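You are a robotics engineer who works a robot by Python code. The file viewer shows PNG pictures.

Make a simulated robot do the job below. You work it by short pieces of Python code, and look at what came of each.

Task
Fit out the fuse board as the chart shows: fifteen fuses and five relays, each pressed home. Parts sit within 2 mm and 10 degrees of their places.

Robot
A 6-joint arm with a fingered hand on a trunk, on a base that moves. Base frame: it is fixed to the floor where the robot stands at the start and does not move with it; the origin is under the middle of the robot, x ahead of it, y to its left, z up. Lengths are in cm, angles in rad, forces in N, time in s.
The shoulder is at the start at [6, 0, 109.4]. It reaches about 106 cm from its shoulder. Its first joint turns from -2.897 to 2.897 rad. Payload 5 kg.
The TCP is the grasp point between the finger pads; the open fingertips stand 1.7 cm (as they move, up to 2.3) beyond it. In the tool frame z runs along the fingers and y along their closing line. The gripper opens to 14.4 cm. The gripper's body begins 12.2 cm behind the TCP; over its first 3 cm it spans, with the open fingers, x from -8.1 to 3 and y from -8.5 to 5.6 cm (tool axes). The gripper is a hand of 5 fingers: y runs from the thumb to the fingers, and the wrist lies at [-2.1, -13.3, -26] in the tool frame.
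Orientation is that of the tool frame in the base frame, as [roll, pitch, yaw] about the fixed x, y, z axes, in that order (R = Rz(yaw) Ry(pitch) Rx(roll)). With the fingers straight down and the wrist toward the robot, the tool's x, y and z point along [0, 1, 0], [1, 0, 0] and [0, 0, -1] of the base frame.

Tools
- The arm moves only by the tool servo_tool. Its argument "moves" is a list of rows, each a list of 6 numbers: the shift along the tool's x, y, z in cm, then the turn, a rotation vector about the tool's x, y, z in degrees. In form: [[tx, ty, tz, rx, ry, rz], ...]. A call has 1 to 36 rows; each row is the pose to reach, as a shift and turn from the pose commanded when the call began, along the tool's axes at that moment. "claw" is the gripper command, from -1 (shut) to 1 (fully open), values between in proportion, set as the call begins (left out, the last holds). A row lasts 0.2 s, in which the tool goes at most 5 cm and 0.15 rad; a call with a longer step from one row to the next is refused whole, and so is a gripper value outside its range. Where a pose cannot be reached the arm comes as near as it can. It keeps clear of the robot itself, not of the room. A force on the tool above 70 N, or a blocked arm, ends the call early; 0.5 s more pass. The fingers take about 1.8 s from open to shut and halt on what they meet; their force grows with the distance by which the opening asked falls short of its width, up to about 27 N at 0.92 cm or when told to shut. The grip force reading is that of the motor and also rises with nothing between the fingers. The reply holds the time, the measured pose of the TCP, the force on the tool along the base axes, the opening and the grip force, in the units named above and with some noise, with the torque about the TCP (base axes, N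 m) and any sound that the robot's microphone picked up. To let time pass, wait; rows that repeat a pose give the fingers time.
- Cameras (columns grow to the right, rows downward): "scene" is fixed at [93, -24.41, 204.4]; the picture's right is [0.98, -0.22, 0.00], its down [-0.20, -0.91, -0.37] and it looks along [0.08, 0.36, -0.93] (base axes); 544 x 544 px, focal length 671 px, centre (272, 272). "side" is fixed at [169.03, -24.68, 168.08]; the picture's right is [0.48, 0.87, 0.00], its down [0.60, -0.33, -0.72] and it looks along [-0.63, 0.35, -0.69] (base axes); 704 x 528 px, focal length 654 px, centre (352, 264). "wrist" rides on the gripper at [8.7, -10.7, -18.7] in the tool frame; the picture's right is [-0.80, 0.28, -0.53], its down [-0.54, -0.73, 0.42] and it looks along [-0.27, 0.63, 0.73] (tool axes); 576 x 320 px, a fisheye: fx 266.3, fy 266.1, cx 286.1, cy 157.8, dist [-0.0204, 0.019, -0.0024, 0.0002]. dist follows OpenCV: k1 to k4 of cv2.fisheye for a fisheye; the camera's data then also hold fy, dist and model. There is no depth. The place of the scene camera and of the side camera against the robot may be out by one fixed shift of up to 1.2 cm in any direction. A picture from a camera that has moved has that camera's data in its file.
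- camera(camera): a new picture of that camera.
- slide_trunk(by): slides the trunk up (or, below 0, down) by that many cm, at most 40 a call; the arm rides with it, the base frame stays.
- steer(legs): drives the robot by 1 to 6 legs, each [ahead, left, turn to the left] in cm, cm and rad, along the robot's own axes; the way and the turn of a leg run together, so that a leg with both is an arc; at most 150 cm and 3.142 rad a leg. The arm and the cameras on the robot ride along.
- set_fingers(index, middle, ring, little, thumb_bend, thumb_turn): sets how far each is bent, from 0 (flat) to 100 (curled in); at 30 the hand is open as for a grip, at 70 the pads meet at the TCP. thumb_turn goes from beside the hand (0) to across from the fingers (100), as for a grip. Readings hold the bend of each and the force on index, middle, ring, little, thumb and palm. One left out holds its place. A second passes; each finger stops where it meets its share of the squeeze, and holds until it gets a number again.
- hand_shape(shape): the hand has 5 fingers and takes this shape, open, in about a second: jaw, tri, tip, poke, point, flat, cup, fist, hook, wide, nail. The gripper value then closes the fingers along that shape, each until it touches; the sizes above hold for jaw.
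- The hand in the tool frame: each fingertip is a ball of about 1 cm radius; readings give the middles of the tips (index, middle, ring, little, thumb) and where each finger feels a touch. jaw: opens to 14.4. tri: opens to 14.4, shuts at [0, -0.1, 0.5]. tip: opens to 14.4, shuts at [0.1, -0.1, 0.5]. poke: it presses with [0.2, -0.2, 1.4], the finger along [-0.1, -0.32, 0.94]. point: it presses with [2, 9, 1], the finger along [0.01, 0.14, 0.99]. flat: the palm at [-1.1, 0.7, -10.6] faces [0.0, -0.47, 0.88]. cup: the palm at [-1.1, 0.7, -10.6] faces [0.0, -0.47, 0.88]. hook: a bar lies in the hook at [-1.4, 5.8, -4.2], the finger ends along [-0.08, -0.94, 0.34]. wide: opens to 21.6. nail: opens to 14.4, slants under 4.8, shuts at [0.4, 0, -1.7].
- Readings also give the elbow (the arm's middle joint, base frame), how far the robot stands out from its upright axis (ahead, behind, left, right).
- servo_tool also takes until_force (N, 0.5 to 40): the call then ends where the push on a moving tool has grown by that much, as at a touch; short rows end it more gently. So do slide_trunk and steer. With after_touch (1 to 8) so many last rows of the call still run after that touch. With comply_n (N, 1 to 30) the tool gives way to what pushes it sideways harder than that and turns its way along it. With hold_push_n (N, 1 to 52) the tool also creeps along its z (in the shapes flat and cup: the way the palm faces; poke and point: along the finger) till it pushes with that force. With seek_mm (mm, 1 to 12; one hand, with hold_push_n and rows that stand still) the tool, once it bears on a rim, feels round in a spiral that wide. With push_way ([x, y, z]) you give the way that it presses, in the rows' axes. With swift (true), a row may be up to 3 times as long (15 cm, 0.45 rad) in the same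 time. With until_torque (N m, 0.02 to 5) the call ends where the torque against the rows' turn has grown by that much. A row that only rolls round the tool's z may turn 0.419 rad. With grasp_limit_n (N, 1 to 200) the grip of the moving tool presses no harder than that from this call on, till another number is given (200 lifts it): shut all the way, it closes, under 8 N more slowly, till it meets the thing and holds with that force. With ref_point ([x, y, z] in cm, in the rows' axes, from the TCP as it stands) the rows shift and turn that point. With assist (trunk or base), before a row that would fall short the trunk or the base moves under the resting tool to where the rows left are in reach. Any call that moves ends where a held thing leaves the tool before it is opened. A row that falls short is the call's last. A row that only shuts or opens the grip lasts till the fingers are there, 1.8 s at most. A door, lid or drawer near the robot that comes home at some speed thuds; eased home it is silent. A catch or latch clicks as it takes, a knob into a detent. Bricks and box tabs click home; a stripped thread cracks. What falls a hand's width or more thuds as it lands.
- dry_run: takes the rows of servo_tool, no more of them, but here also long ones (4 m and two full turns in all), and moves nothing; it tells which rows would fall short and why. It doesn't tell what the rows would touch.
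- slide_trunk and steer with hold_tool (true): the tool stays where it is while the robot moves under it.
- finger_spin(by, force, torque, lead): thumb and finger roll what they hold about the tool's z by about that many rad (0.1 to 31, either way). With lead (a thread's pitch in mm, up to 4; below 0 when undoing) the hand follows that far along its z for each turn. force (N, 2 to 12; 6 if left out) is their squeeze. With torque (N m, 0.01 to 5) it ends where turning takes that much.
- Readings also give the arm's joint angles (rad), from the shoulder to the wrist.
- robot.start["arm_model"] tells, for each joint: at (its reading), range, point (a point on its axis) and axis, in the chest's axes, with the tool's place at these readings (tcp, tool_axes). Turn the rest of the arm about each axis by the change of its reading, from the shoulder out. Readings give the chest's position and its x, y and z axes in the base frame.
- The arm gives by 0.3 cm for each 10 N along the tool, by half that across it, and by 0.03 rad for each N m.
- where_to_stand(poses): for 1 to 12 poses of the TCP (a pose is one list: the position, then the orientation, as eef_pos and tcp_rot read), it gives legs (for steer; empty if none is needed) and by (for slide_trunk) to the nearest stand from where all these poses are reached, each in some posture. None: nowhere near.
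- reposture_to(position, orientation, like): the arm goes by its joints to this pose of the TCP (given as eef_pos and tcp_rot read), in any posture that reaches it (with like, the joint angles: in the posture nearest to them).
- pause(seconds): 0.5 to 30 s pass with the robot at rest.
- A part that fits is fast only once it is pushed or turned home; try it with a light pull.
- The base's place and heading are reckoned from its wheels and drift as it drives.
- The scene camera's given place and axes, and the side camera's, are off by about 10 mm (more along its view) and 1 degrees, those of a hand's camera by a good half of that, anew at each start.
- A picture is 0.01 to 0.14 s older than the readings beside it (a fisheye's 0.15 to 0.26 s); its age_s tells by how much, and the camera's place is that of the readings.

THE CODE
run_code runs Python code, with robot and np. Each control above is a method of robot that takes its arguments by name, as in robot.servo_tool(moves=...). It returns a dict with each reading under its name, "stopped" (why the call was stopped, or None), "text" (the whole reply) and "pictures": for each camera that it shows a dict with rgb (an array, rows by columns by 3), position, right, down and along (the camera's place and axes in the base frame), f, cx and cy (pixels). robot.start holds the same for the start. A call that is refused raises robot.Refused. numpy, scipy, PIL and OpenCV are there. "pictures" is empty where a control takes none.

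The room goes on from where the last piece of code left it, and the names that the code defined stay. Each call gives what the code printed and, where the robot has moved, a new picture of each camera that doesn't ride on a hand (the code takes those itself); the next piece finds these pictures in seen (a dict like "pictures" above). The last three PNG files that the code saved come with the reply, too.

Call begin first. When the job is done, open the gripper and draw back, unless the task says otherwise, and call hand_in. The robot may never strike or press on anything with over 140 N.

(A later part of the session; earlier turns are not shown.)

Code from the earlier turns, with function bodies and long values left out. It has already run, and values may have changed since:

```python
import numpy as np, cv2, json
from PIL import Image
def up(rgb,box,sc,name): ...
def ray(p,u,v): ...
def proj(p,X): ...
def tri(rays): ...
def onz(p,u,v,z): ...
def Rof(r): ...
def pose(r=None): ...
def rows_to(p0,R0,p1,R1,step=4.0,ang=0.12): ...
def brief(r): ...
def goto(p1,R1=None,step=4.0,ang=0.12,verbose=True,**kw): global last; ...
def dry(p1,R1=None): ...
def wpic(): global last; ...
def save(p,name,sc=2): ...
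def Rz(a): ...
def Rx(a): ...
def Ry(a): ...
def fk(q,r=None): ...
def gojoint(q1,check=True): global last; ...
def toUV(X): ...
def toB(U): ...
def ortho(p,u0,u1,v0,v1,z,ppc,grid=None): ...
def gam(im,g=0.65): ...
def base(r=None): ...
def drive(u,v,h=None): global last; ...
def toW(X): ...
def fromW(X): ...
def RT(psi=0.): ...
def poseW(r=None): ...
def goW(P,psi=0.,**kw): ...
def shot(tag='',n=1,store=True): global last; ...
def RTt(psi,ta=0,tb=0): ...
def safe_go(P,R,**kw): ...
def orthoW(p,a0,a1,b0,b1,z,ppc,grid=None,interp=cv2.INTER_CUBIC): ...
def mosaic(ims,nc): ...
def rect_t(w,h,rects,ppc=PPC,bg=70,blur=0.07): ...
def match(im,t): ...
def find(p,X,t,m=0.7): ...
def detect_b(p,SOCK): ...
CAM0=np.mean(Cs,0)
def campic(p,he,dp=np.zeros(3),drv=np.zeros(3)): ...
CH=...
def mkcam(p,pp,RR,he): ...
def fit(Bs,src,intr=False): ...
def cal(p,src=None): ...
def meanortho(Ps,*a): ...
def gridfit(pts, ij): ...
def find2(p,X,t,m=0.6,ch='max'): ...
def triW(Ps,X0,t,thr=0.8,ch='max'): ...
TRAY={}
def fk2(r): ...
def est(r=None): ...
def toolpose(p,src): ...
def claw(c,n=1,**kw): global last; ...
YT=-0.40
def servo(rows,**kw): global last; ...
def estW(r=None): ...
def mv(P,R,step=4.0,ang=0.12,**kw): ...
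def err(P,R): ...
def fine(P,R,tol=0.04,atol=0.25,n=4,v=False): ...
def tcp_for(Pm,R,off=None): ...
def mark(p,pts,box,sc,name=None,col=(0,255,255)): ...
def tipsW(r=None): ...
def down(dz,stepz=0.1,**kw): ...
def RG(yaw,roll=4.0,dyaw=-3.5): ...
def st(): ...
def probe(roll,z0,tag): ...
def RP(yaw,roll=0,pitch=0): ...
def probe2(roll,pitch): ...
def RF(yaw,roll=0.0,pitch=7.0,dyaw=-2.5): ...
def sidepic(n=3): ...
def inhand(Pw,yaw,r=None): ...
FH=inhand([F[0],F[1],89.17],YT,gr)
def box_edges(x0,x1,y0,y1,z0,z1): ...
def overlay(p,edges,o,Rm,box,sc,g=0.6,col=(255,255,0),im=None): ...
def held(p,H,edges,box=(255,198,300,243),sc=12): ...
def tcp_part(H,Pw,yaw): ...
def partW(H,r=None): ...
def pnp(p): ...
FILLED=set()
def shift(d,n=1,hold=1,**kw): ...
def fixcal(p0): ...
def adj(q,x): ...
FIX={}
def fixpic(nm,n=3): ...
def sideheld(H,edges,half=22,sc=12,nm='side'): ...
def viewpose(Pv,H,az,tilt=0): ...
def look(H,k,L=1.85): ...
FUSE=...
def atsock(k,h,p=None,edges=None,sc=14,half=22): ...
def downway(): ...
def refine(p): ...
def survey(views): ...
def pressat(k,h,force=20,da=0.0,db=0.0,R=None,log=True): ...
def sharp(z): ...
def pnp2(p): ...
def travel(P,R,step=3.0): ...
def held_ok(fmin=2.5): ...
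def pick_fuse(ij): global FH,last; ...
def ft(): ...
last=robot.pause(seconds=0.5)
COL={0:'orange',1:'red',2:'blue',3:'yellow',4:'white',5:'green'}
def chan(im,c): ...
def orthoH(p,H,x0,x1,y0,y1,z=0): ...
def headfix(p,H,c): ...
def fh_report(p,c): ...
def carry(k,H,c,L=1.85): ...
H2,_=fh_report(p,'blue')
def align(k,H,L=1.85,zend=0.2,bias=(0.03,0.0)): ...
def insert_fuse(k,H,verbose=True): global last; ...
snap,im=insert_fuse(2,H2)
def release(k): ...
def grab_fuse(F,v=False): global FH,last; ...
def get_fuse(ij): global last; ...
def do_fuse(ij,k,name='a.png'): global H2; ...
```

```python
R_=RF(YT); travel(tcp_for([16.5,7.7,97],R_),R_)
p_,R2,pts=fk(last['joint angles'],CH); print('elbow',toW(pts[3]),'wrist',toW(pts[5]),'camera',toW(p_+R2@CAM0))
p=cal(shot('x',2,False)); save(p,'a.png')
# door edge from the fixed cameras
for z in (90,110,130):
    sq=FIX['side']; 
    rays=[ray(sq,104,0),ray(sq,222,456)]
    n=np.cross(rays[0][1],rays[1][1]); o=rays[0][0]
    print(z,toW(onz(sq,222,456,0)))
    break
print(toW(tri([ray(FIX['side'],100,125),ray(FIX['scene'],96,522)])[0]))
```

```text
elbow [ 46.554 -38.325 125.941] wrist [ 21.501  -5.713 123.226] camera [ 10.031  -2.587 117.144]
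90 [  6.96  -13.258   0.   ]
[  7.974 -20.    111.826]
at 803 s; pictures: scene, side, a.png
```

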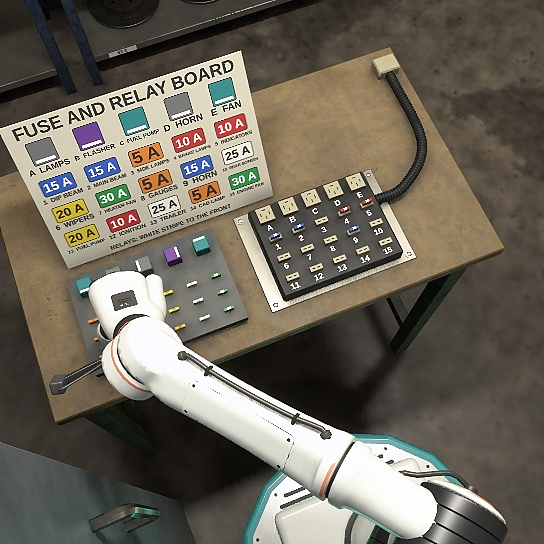

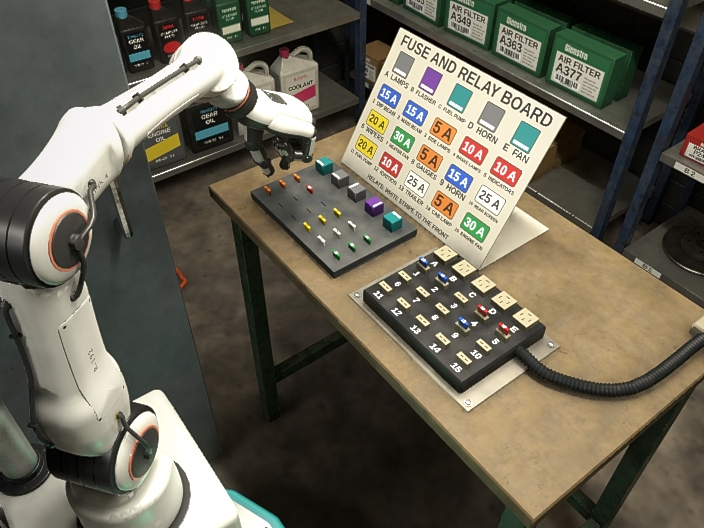

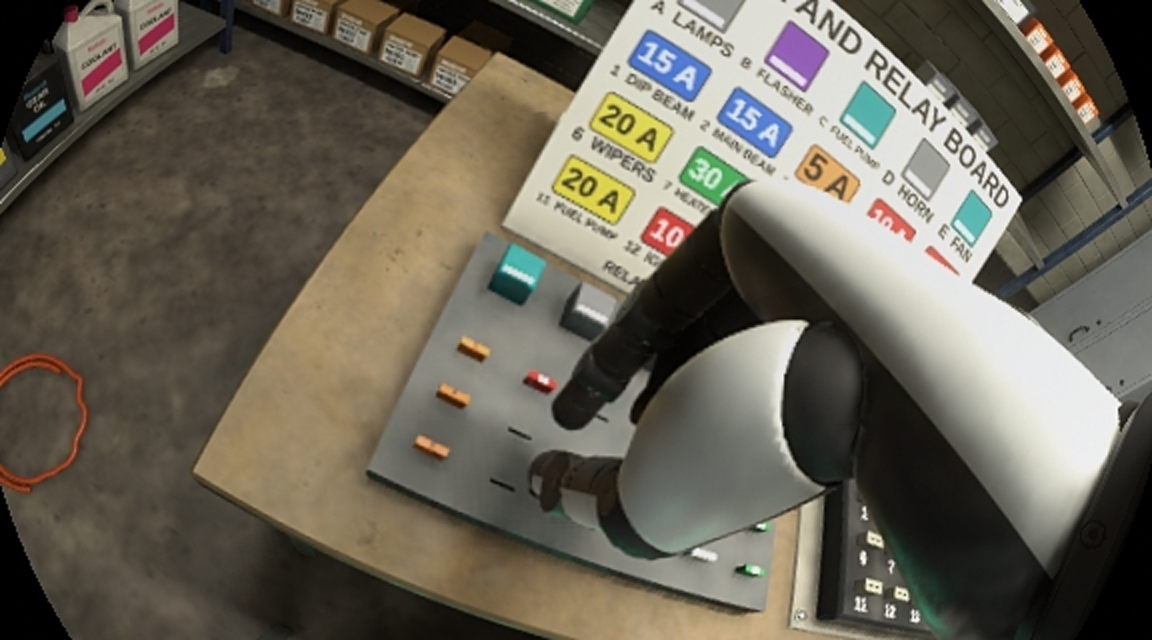

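```python
assert do_fuse((0,2),3,'a.png')
assert do_fuse((0,1),8,'b.png')
```

```text
fuse orange (0, 2) -> 3
  shut    P=[12.291  7.882 89.756] F=[-0.21, -0.01, 0.44] ff=4.4,4.6 gap=0.19 touch=[[0.07, 0.31, 0.49], [0.13, -0.23, 0.51]] stop=None
  lifted  P=[12.323  7.837 90.051] F=[0.04, 0.05, -0.22] ff=4.6,4.6 gap=0.23 touch=[[0.21, 0.23, 0.54], [0.11, -0.13, 0.44]] stop=None
  head shift [-0.064  0.123] score 0.95 -> in hand [ 0.116 -0.013  0.49 ] | tips mid [0.09  0.005 0.56 ] touch mid [0.11  0.065 0.485]
  aligned 3 tip [0.022 0.009 0.202] ang [0.095 0.254 0.158] n 18 F [-0.3, -0.02, 0.43]
  push1 tip [-0.014 -0.007 -0.126] =[-0.22, 0.33, 2.48] ff=5.1,4.8 gap=0.29 touch=[[0.17, 0.32, 0.54], [0.1, -0.24, 0.39]] stop=None
  push2 tip [-0.003  0.018 -0.542] =[-0.36, 0.99, 2.75] ff=4.7,4.2 gap=0.18 touch=[[0.2, 0.21, 0.35], [0.12, -0.22, 0.32]] stop=None
  squeeze =[-0.19, 1.35, 1.0] ff=15.7,14.2 gap=0.16 touch=[[0.27, 0.18, 0.34], [0.12, -0.15, 0.33]] stop=None
   SOUND ['heard: snap']
  seek ['the tool went since the first touch: [-0.12, -0.07, -0.47]'] stopped in row 6: it sank and bears again, or is held from two sides; the commanded pose is now the measured one
  after tip [-0.122  0.012 -1.209] =[1.68, 1.54, 0.52] ff=16.0,14.7 gap=0.18 touch=[[0.12, 0.15, 0.38], [0.04, -0.25, 0.27]] stop=None
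fuse orange (0, 1) -> 8
  shut    P=[12.176 11.288 89.691] F=[-0.01, 0.03, 0.58] ff=5.1,4.9 gap=0.14 touch=[[0.06, 0.28, 0.65], [0.07, -0.32, 0.57]] stop=None
  lifted  P=[12.211 11.3   90.125] F=[-0.04, 0.51, -0.09] ff=4.6,4.5 gap=0.04 touch=[[0.11, 0.19, 0.58], [0.09, -0.36, 0.47]] stop=None
  head shift [-0.08  -0.072] score 0.94 -> in hand [ 0.049 -0.146  0.518] | tips mid [ 0.11  -0.155  0.51 ] touch mid [ 0.165 -0.01   0.525]
  aligned 2 tip [-0.012  0.012  0.217] ang [ 0.056 -0.042  0.075] n 22 F [-0.14, -0.31, -0.24]
  push1 tip [ 0.065  0.069 -0.184] =[-0.48, -0.38, 2.94] ff=4.9,5.5 gap=0.17 touch=[[0.25, 0.17, 0.49], [0.08, -0.36, 0.54]] stop=None
  push2 tip [ 0.092  0.028 -0.595] =[-0.49, -0.04, 3.46] ff=4.1,4.4 gap=0.19 touch=[[0.18, 0.28, 0.33], [0.08, -0.18, 0.34]] stop=None
  squeeze =[-0.55, -0.11, 2.57] ff=15.0,15.4 gap=0.04 touch=[[0.18, 0.14, 0.45], [0.12, -0.18, 0.3]] stop=None
   SOUND ['heard: snap']
  seek ['the tool went since the first touch: [-0.06, -0.03, -0.54]'] stopped in row 6: it sank and bears again, or is held from two sides; the commanded pose is now the measured one
  after tip [ 0.002 -0.026 -1.236] =[0.32, -1.23, 2.52] ff=14.6,16.0 gap=0.15 touch=[[0.43, 0.17, 0.35], [0.19, -0.3, 0.29]] stop=None
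at 912 s; pictures: scene, side, a.png, b.png
```

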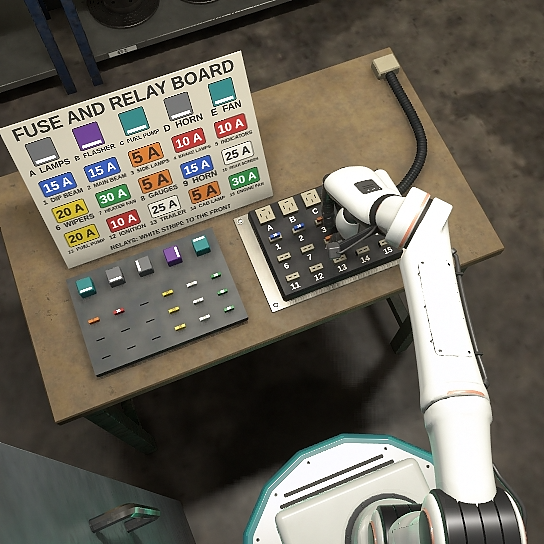

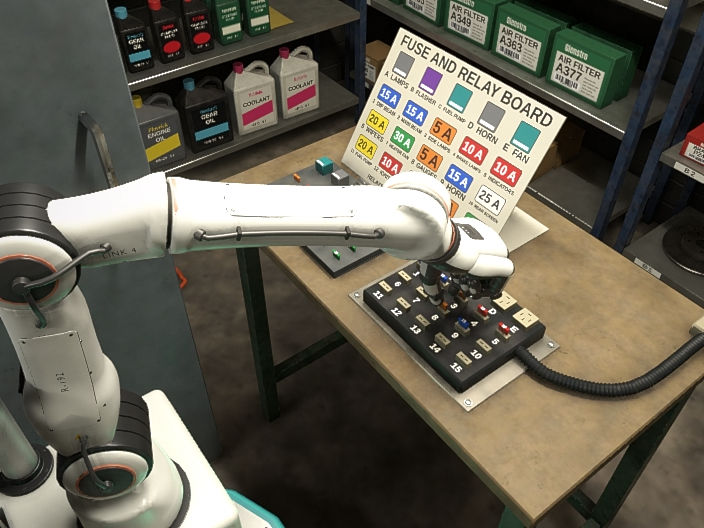

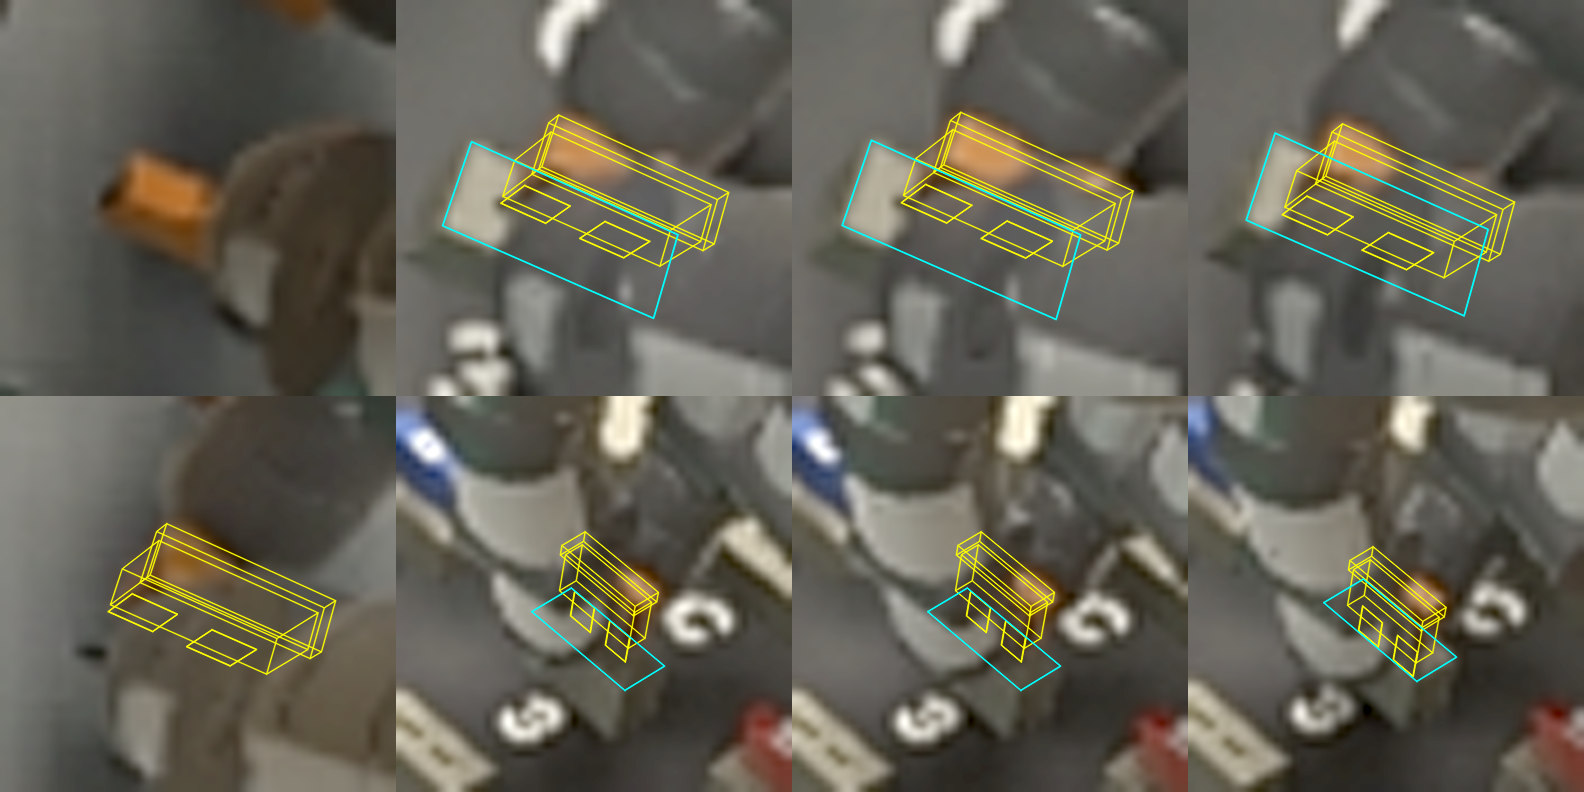

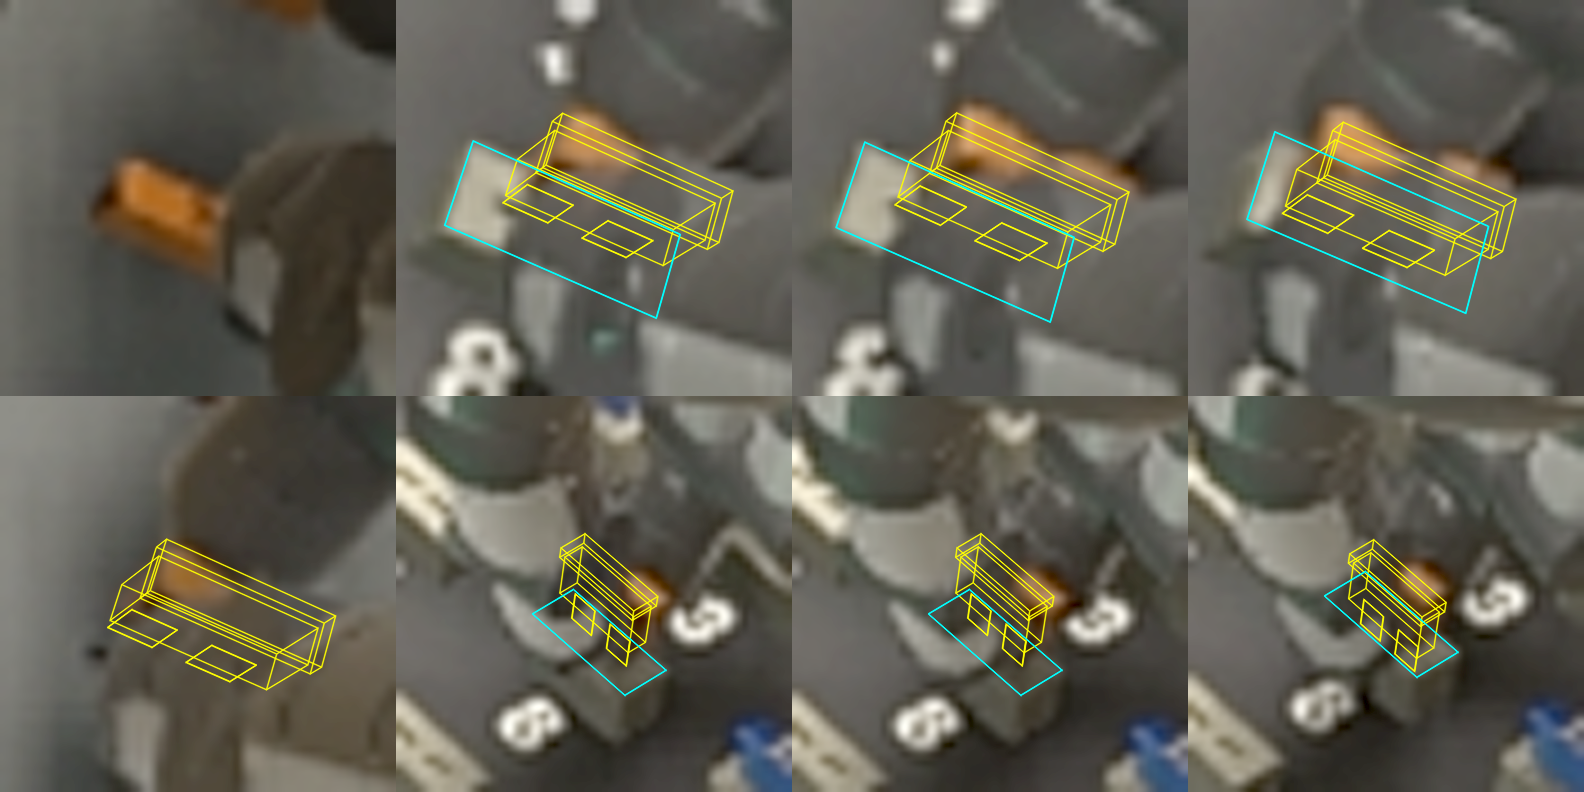

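```python
assert do_fuse((4,2),10,'a.png')
assert do_fuse((5,2),7,'b.png')
assert do_fuse((3,2),6,'c.png')
```

```text
fuse white (4, 2) -> 10
  shut    P=[31.112  7.6   89.776] F=[-0.15, 0.08, 0.38] ff=4.9,4.7 gap=0.13 touch=[[0.09, 0.15, 0.71], [-0.06, -0.38, 0.62]] stop=None
  lifted  P=[31.183  7.673 90.054] F=[-0.07, 0.01, -0.11] ff=4.5,4.5 gap=0.22 touch=[[0.15, 0.18, 0.56], [0.08, -0.39, 0.51]] stop=None
  head shift [-0.192  0.005] score 0.84 -> in hand [ 0.326 -0.104  0.525] | tips mid [ 0.11  -0.1    0.505] touch mid [0.185 0.005 0.55 ]
  aligned 3 tip [0.03  0.018 0.219] ang [ 0.187 -0.075 -0.075] n 31 F [-0.38, -0.31, 0.88]
  push1 tip [0.059 0.014 0.007] =[-0.11, 0.27, 4.57] ff=5.4,5.2 gap=0.0 touch=[[0.06, 0.2, 0.61], [0.06, -0.28, 0.48]] stop=None
  push2 tip [ 0.065 -0.003 -0.494] =[0.09, 0.48, 3.92] ff=4.6,4.3 gap=0.0 touch=[[0.18, 0.14, 0.48], [0.07, -0.35, 0.26]] stop=None
  squeeze =[-0.67, 1.39, 1.88] ff=16.7,15.6 gap=0.0 touch=[[0.24, 0.17, 0.49], [0.07, -0.27, 0.33]] stop=None
   SOUND ['heard: snap']
  seek ['the tool went since the first touch: [0.04, 0.07, -0.58]'] stopped in row 6: it sank and bears again, or is held from two sides; the commanded pose is now the measured one
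  after tip [ 0.04   0.009 -1.198] =[0.01, -1.36, 2.71] ff=15.7,16.6 gap=0.0 touch=[[0.22, 0.14, 0.5], [0.0, -0.29, 0.4]] stop=None
fuse green (5, 2) -> 7
  shut    P=[35.759  7.642 89.72 ] F=[0.01, 0.03, 0.29] ff=3.8,3.7 gap=0.39 touch=[[0.15, 0.33, 0.44], [0.07, -0.21, 0.57]] stop=None
  lifted  P=[35.733  7.633 90.   ] F=[0.31, 0.15, 0.09] ff=3.7,3.8 gap=0.19 touch=[[0.06, 0.25, 0.51], [0.1, -0.19, 0.49]] stop=None
  head shift [-0.164  0.137] score 0.92 -> in hand [0.205 0.007 0.522] | tips mid [0.155 0.01  0.445] touch mid [0.145 0.075 0.535]
  aligned 2 tip [ 0.011 -0.009  0.148] ang [-0.311  0.337  0.093] n 17 F [0.08, -0.06, -0.06]
  push1 tip [-0.003 -0.053 -0.101] =[-0.3, 0.05, 0.81] ff=3.9,3.9 gap=0.45 touch=[[0.08, 0.19, 0.53], [0.18, -0.33, 0.39]] stop=None
  push2 tip [ 0.055 -0.081 -0.497] =[-0.79, -0.07, 2.13] ff=3.5,3.1 gap=0.45 touch=[[0.21, 0.2, 0.26], [0.23, -0.31, 0.17]] stop=None
  squeeze =[0.42, 0.14, 0.11] ff=13.7,13.5 gap=0.3 touch=[[0.21, 0.23, 0.25], [0.15, -0.28, 0.27]] stop=None
   SOUND ['heard: snap']
  seek ['the tool went since the first touch: [-0.04, 0.16, -0.64]'] stopped in row 6: it sank and bears again, or is held from two sides; the commanded pose is now the measured one
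  after tip [ 0.005  0.121 -1.275] =[0.84, -1.42, 2.87] ff=13.0,15.6 gap=0.14 touch=[[0.26, 0.21, 0.41], [0.14, -0.32, 0.45]] stop=None
fuse yellow (3, 2) -> 6
  shut    P=[26.5    7.663 89.765] F=[-0.09, -0.26, 0.89] ff=5.7,5.1 gap=0.0 touch=[[0.15, 0.42, 0.75], [0.09, -0.33, 0.53]] stop=None
  lifted  P=[26.486  7.634 90.008] F=[-0.11, 0.26, 0.11] ff=4.3,4.1 gap=0.0 touch=[[0.12, 0.27, 0.54], [0.11, -0.19, 0.5]] stop=None
  head shift [-0.114  0.064] score 0.95 -> in hand [0.221 0.027 0.573] | tips mid [ 0.055 -0.03   0.55 ] touch mid [0.065 0.035 0.52 ]
  aligned 2 tip [ 0.005 -0.038  0.175] ang [ 0.026  0.101 -0.04 ] n 12 F [0.16, 0.04, -0.1]
  push1 tip [-0.028  0.033 -0.165] =[0.3, 0.57, 2.28] ff=5.1,4.5 gap=0.02 touch=[[0.21, 0.28, 0.6], [0.07, -0.21, 0.39]] stop=None
  push2 tip [ 0.014 -0.007 -0.509] =[-0.38, -0.34, 3.27] ff=4.2,4.5 gap=0.02 touch=[[0.25, 0.28, 0.48], [0.13, -0.22, 0.41]] stop=None
  squeeze =[0.49, 0.48, 0.31] ff=15.7,14.9 gap=0.03 touch=[[0.3, 0.26, 0.37], [0.21, -0.24, 0.27]] stop=None
   SOUND ['heard: snap']
  seek ['the tool went since the first touch: [-0.09, 0.01, -0.6]'] stopped in row 6: it sank and bears again, or is held from two sides; the commanded pose is now the measured one
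  after tip [-0.087  0.114 -1.337] =[1.38, -1.39, 2.89] ff=14.8,16.6 gap=0.02 touch=[[0.18, 0.26, 0.43], [0.11, -0.19, 0.43]] stop=None
at 1095 s; pictures: scene, side, a.png, b.png, c.png
```

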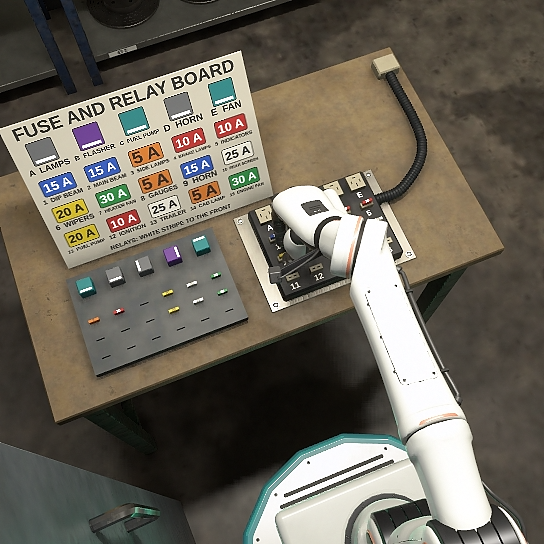

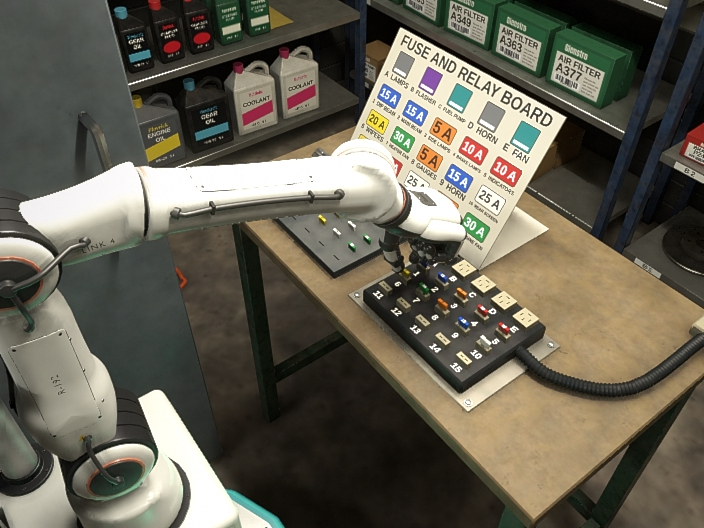

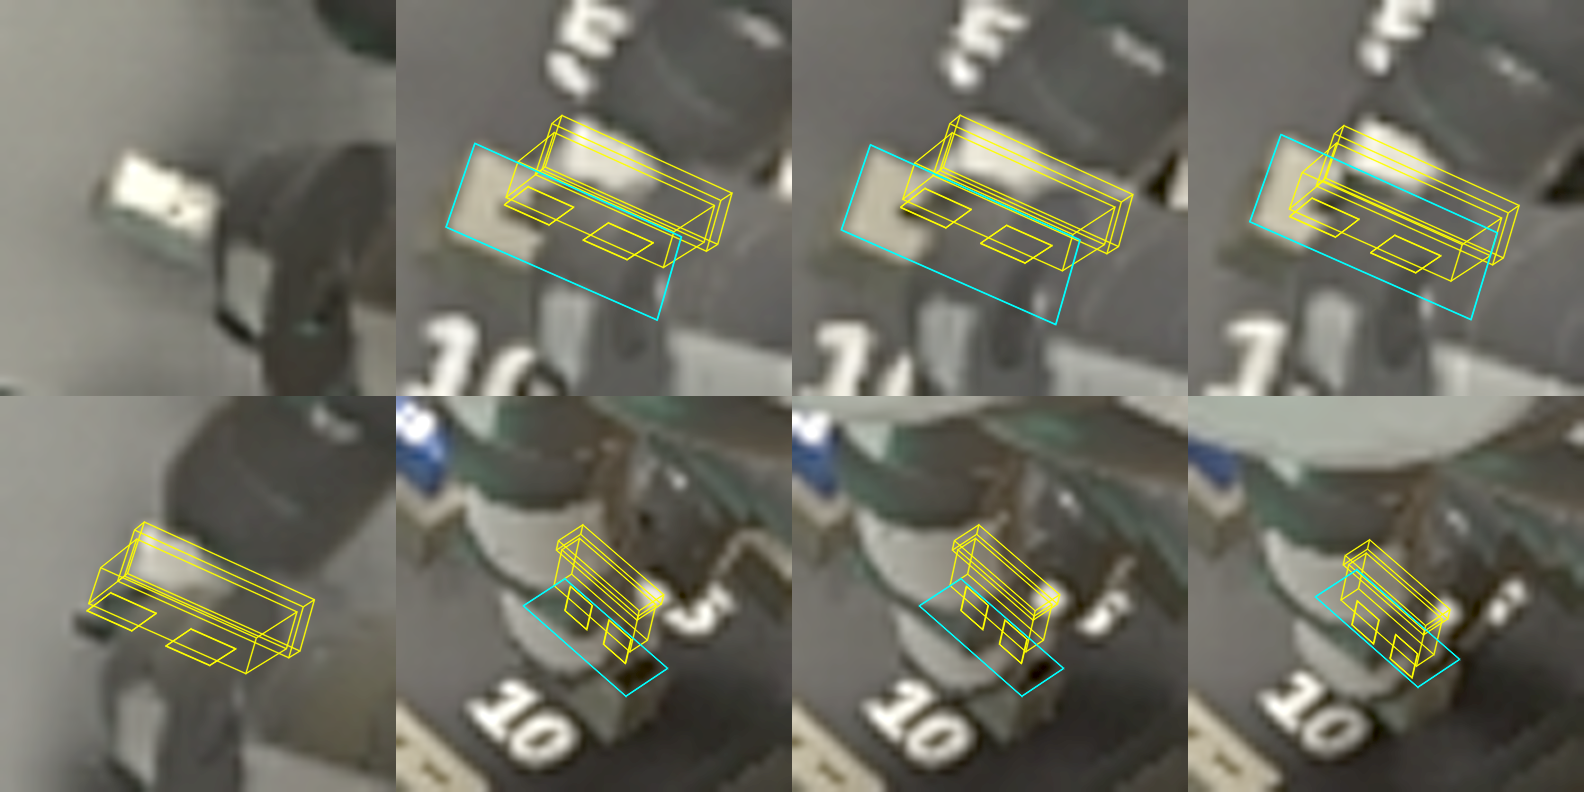

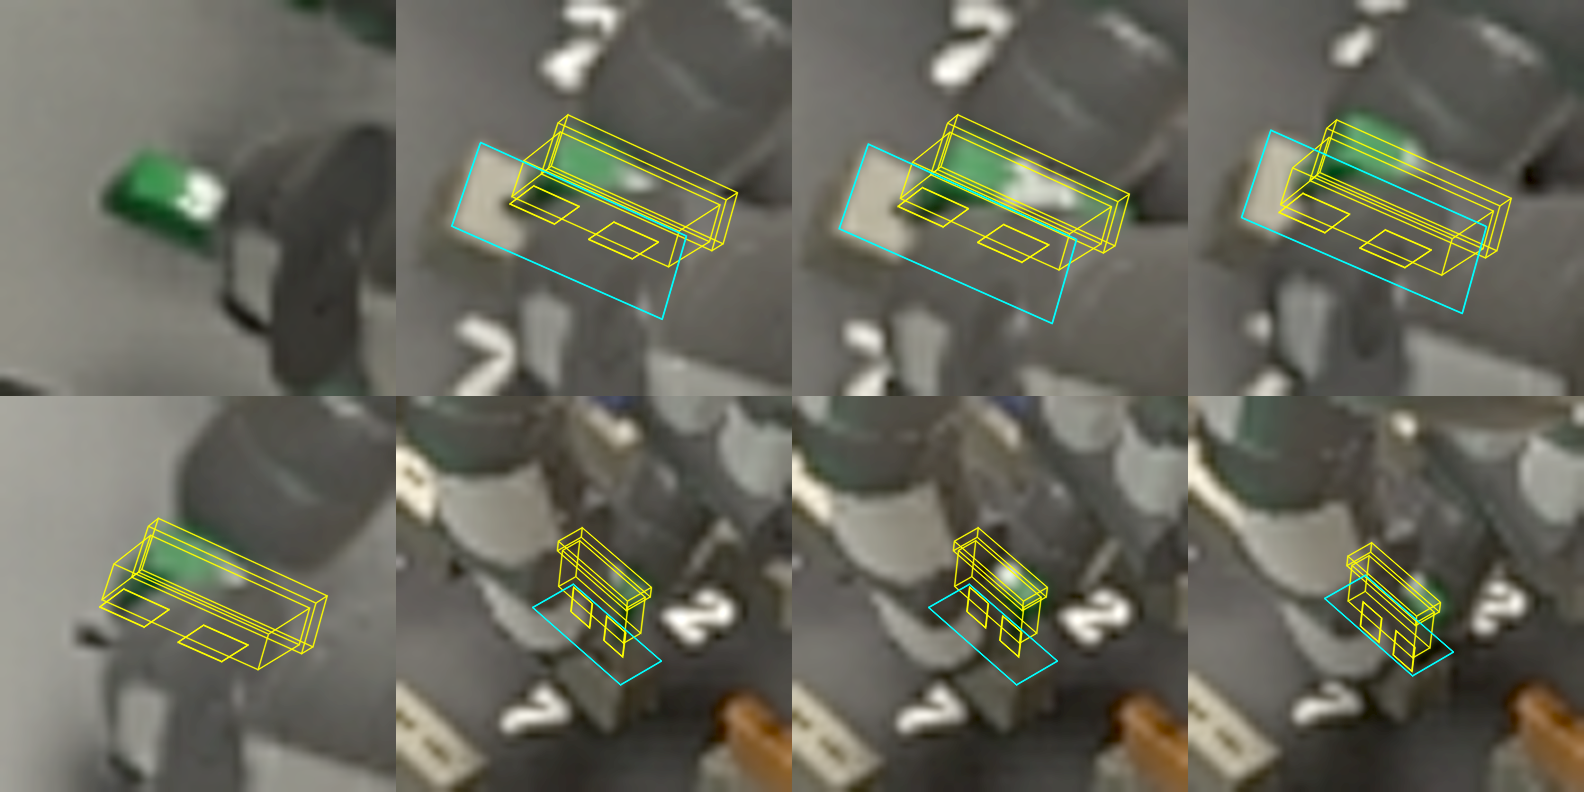

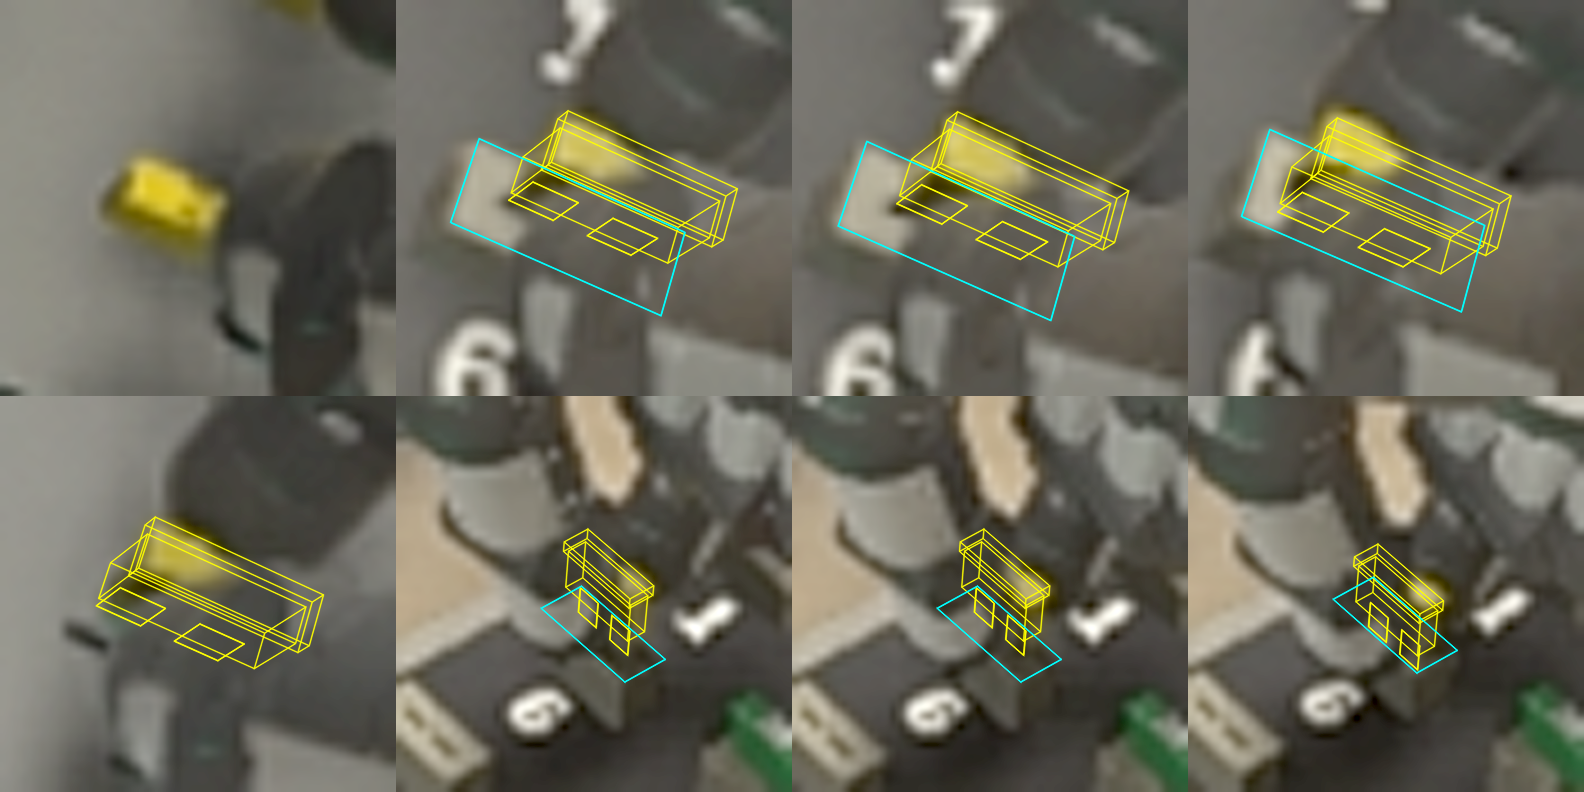

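```python
assert do_fuse((5,1),15,'a.png')
assert do_fuse((0,0),14,'b.png')
assert do_fuse((4,1),13,'c.png')
```

```text
fuse green (5, 1) -> 15
  shut    P=[35.907 11.079 89.751] F=[-0.09, 0.23, 0.49] ff=6.0,5.6 gap=0.0 touch=[[0.1, 0.17, 0.71], [-0.01, -0.24, 0.57]] stop=None
  lifted  P=[35.8   11.105 90.068] F=[0.08, 0.05, -0.53] ff=5.6,5.5 gap=0.0 touch=[[0.09, 0.19, 0.67], [0.06, -0.33, 0.57]] stop=None
  head shift [-0.2   -0.061] score 0.93 -> in hand [ 0.249 -0.132  0.563] | tips mid [ 0.135 -0.105  0.585] touch mid [ 0.125 -0.065  0.655]
  aligned 3 tip [-0.054  0.021  0.219] ang [ 0.106 -0.068 -0.021] n 22 F [0.0, -0.08, 0.44]
  push1 tip [-0.023 -0.057 -0.09 ] =[-0.09, 0.61, 3.21] ff=6.6,6.5 gap=0.0 touch=[[0.14, 0.12, 0.62], [0.12, -0.25, 0.49]] stop=None
  push2 tip [-0.028 -0.046 -0.519] =[0.06, 0.98, 3.31] ff=5.5,5.0 gap=0.0 touch=[[0.23, 0.21, 0.5], [0.12, -0.3, 0.31]] stop=None
  squeeze =[0.16, 0.57, 1.48] ff=15.7,15.5 gap=0.0 touch=[[0.15, 0.14, 0.38], [0.01, -0.18, 0.31]] stop=None
   SOUND ['heard: snap']
  seek ['the tool went since the first touch: [0.06, 0.02, -0.47]'] stopped in row 6: it sank and bears again, or is held from two sides; the commanded pose is now the measured one
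  after tip [ 0.012 -0.047 -1.111] =[0.34, -0.63, 2.75] ff=15.7,17.3 gap=0.0 touch=[[0.19, 0.19, 0.36], [0.03, -0.27, 0.44]] stop=None
fuse orange (0, 0) -> 14
  shut    P=[12.4   14.751 89.761] F=[0.12, -0.37, 0.64] ff=4.3,4.5 gap=0.11 touch=[[0.12, 0.49, 0.48], [0.15, -0.2, 0.51]] stop=None
  lifted  P=[12.257 14.756 90.109] F=[0.26, 0.15, -0.2] ff=4.5,4.6 gap=0.21 touch=[[0.12, 0.39, 0.48], [0.07, -0.28, 0.44]] stop=None
  head shift [-0.167  0.106] score 0.98 -> in hand [ 0.249 -0.007  0.549] | tips mid [ 0.195 -0.055  0.56 ] touch mid [0.11  0.06  0.525]
  aligned 2 tip [0.049 0.032 0.284] ang [ 0.195  0.059 -0.022] n 17 F [0.16, -0.07, -0.25]
  push1 tip [ 0.105  0.018 -0.124] =[-0.25, -0.73, 2.05] ff=4.7,5.0 gap=0.3 touch=[[0.16, 0.46, 0.49], [0.09, -0.02, 0.52]] stop=None
  push2 tip [ 0.056  0.053 -0.521] =[0.05, -0.54, 2.31] ff=3.8,4.7 gap=0.18 touch=[[0.22, 0.41, 0.33], [0.1, -0.1, 0.35]] stop=None
  squeeze =[0.34, -1.69, 1.07] ff=15.6,17.0 gap=0.02 touch=[[0.19, 0.46, 0.33], [0.13, -0.11, 0.35]] stop=None
   SOUND ['heard: snap']
  seek ['the tool went since the first touch: [-0.15, -0.15, -0.6]'] stopped in row 6: it sank and bears again, or is held from two sides; the commanded pose is now the measured one
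  after tip [-0.097 -0.057 -1.245] =[0.8, -1.22, 2.58] ff=14.8,16.5 gap=0.09 touch=[[0.15, 0.32, 0.46], [0.15, -0.15, 0.48]] stop=None
fuse white (4, 1) -> 13
  shut    P=[31.172 11.103 89.704] F=[0.12, 0.49, 1.07] ff=6.8,4.7 gap=0.03 touch=[[0.21, 0.64, 0.91], [0.03, -0.25, 0.51]] stop=None
  lifted  P=[31.077 11.052 90.007] F=[0.1, 0.06, -0.12] ff=5.1,4.8 gap=0.03 touch=[[0.26, 0.28, 0.65], [0.04, -0.22, 0.46]] stop=None
  head shift [-0.195  0.006] score 0.83 -> in hand [ 0.265 -0.01   0.539] | tips mid [ 0.13  -0.055  0.505] touch mid [0.07 0.06 0.52]
  aligned 2 tip [0.04  0.051 0.289] ang [-0.29   0.346  0.012] n 13 F [0.31, 0.09, -0.17]
  push1 tip [ 0.044  0.036 -0.07 ] =[0.06, 0.27, 2.18] ff=5.5,5.4 gap=0.03 touch=[[0.17, 0.24, 0.58], [0.06, -0.24, 0.42]] stop=None
  push2 tip [ 0.076  0.013 -0.52 ] =[-1.4, 0.55, 3.29] ff=4.8,4.8 gap=0.03 touch=[[0.15, 0.23, 0.38], [0.16, -0.16, 0.29]] stop=None
  squeeze =[-1.17, 0.19, 2.64] ff=15.5,16.0 gap=0.03 touch=[[0.26, 0.27, 0.37], [0.09, -0.17, 0.3]] stop=None
   SOUND ['heard: snap']
  seek ['the tool went since the first touch: [-0.03, -0.04, -0.6]'] stopped in row 6: it sank and bears again, or is held from two sides; the commanded pose is now the measured one
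  after tip [ 0.044  0.009 -1.171] =[0.17, -1.71, 2.1] ff=16.0,17.5 gap=0.03 touch=[[0.2, 0.19, 0.42], [0.16, -0.24, 0.43]] stop=None
at 1264 s; pictures: scene, side, a.png, b.png, c.png
```

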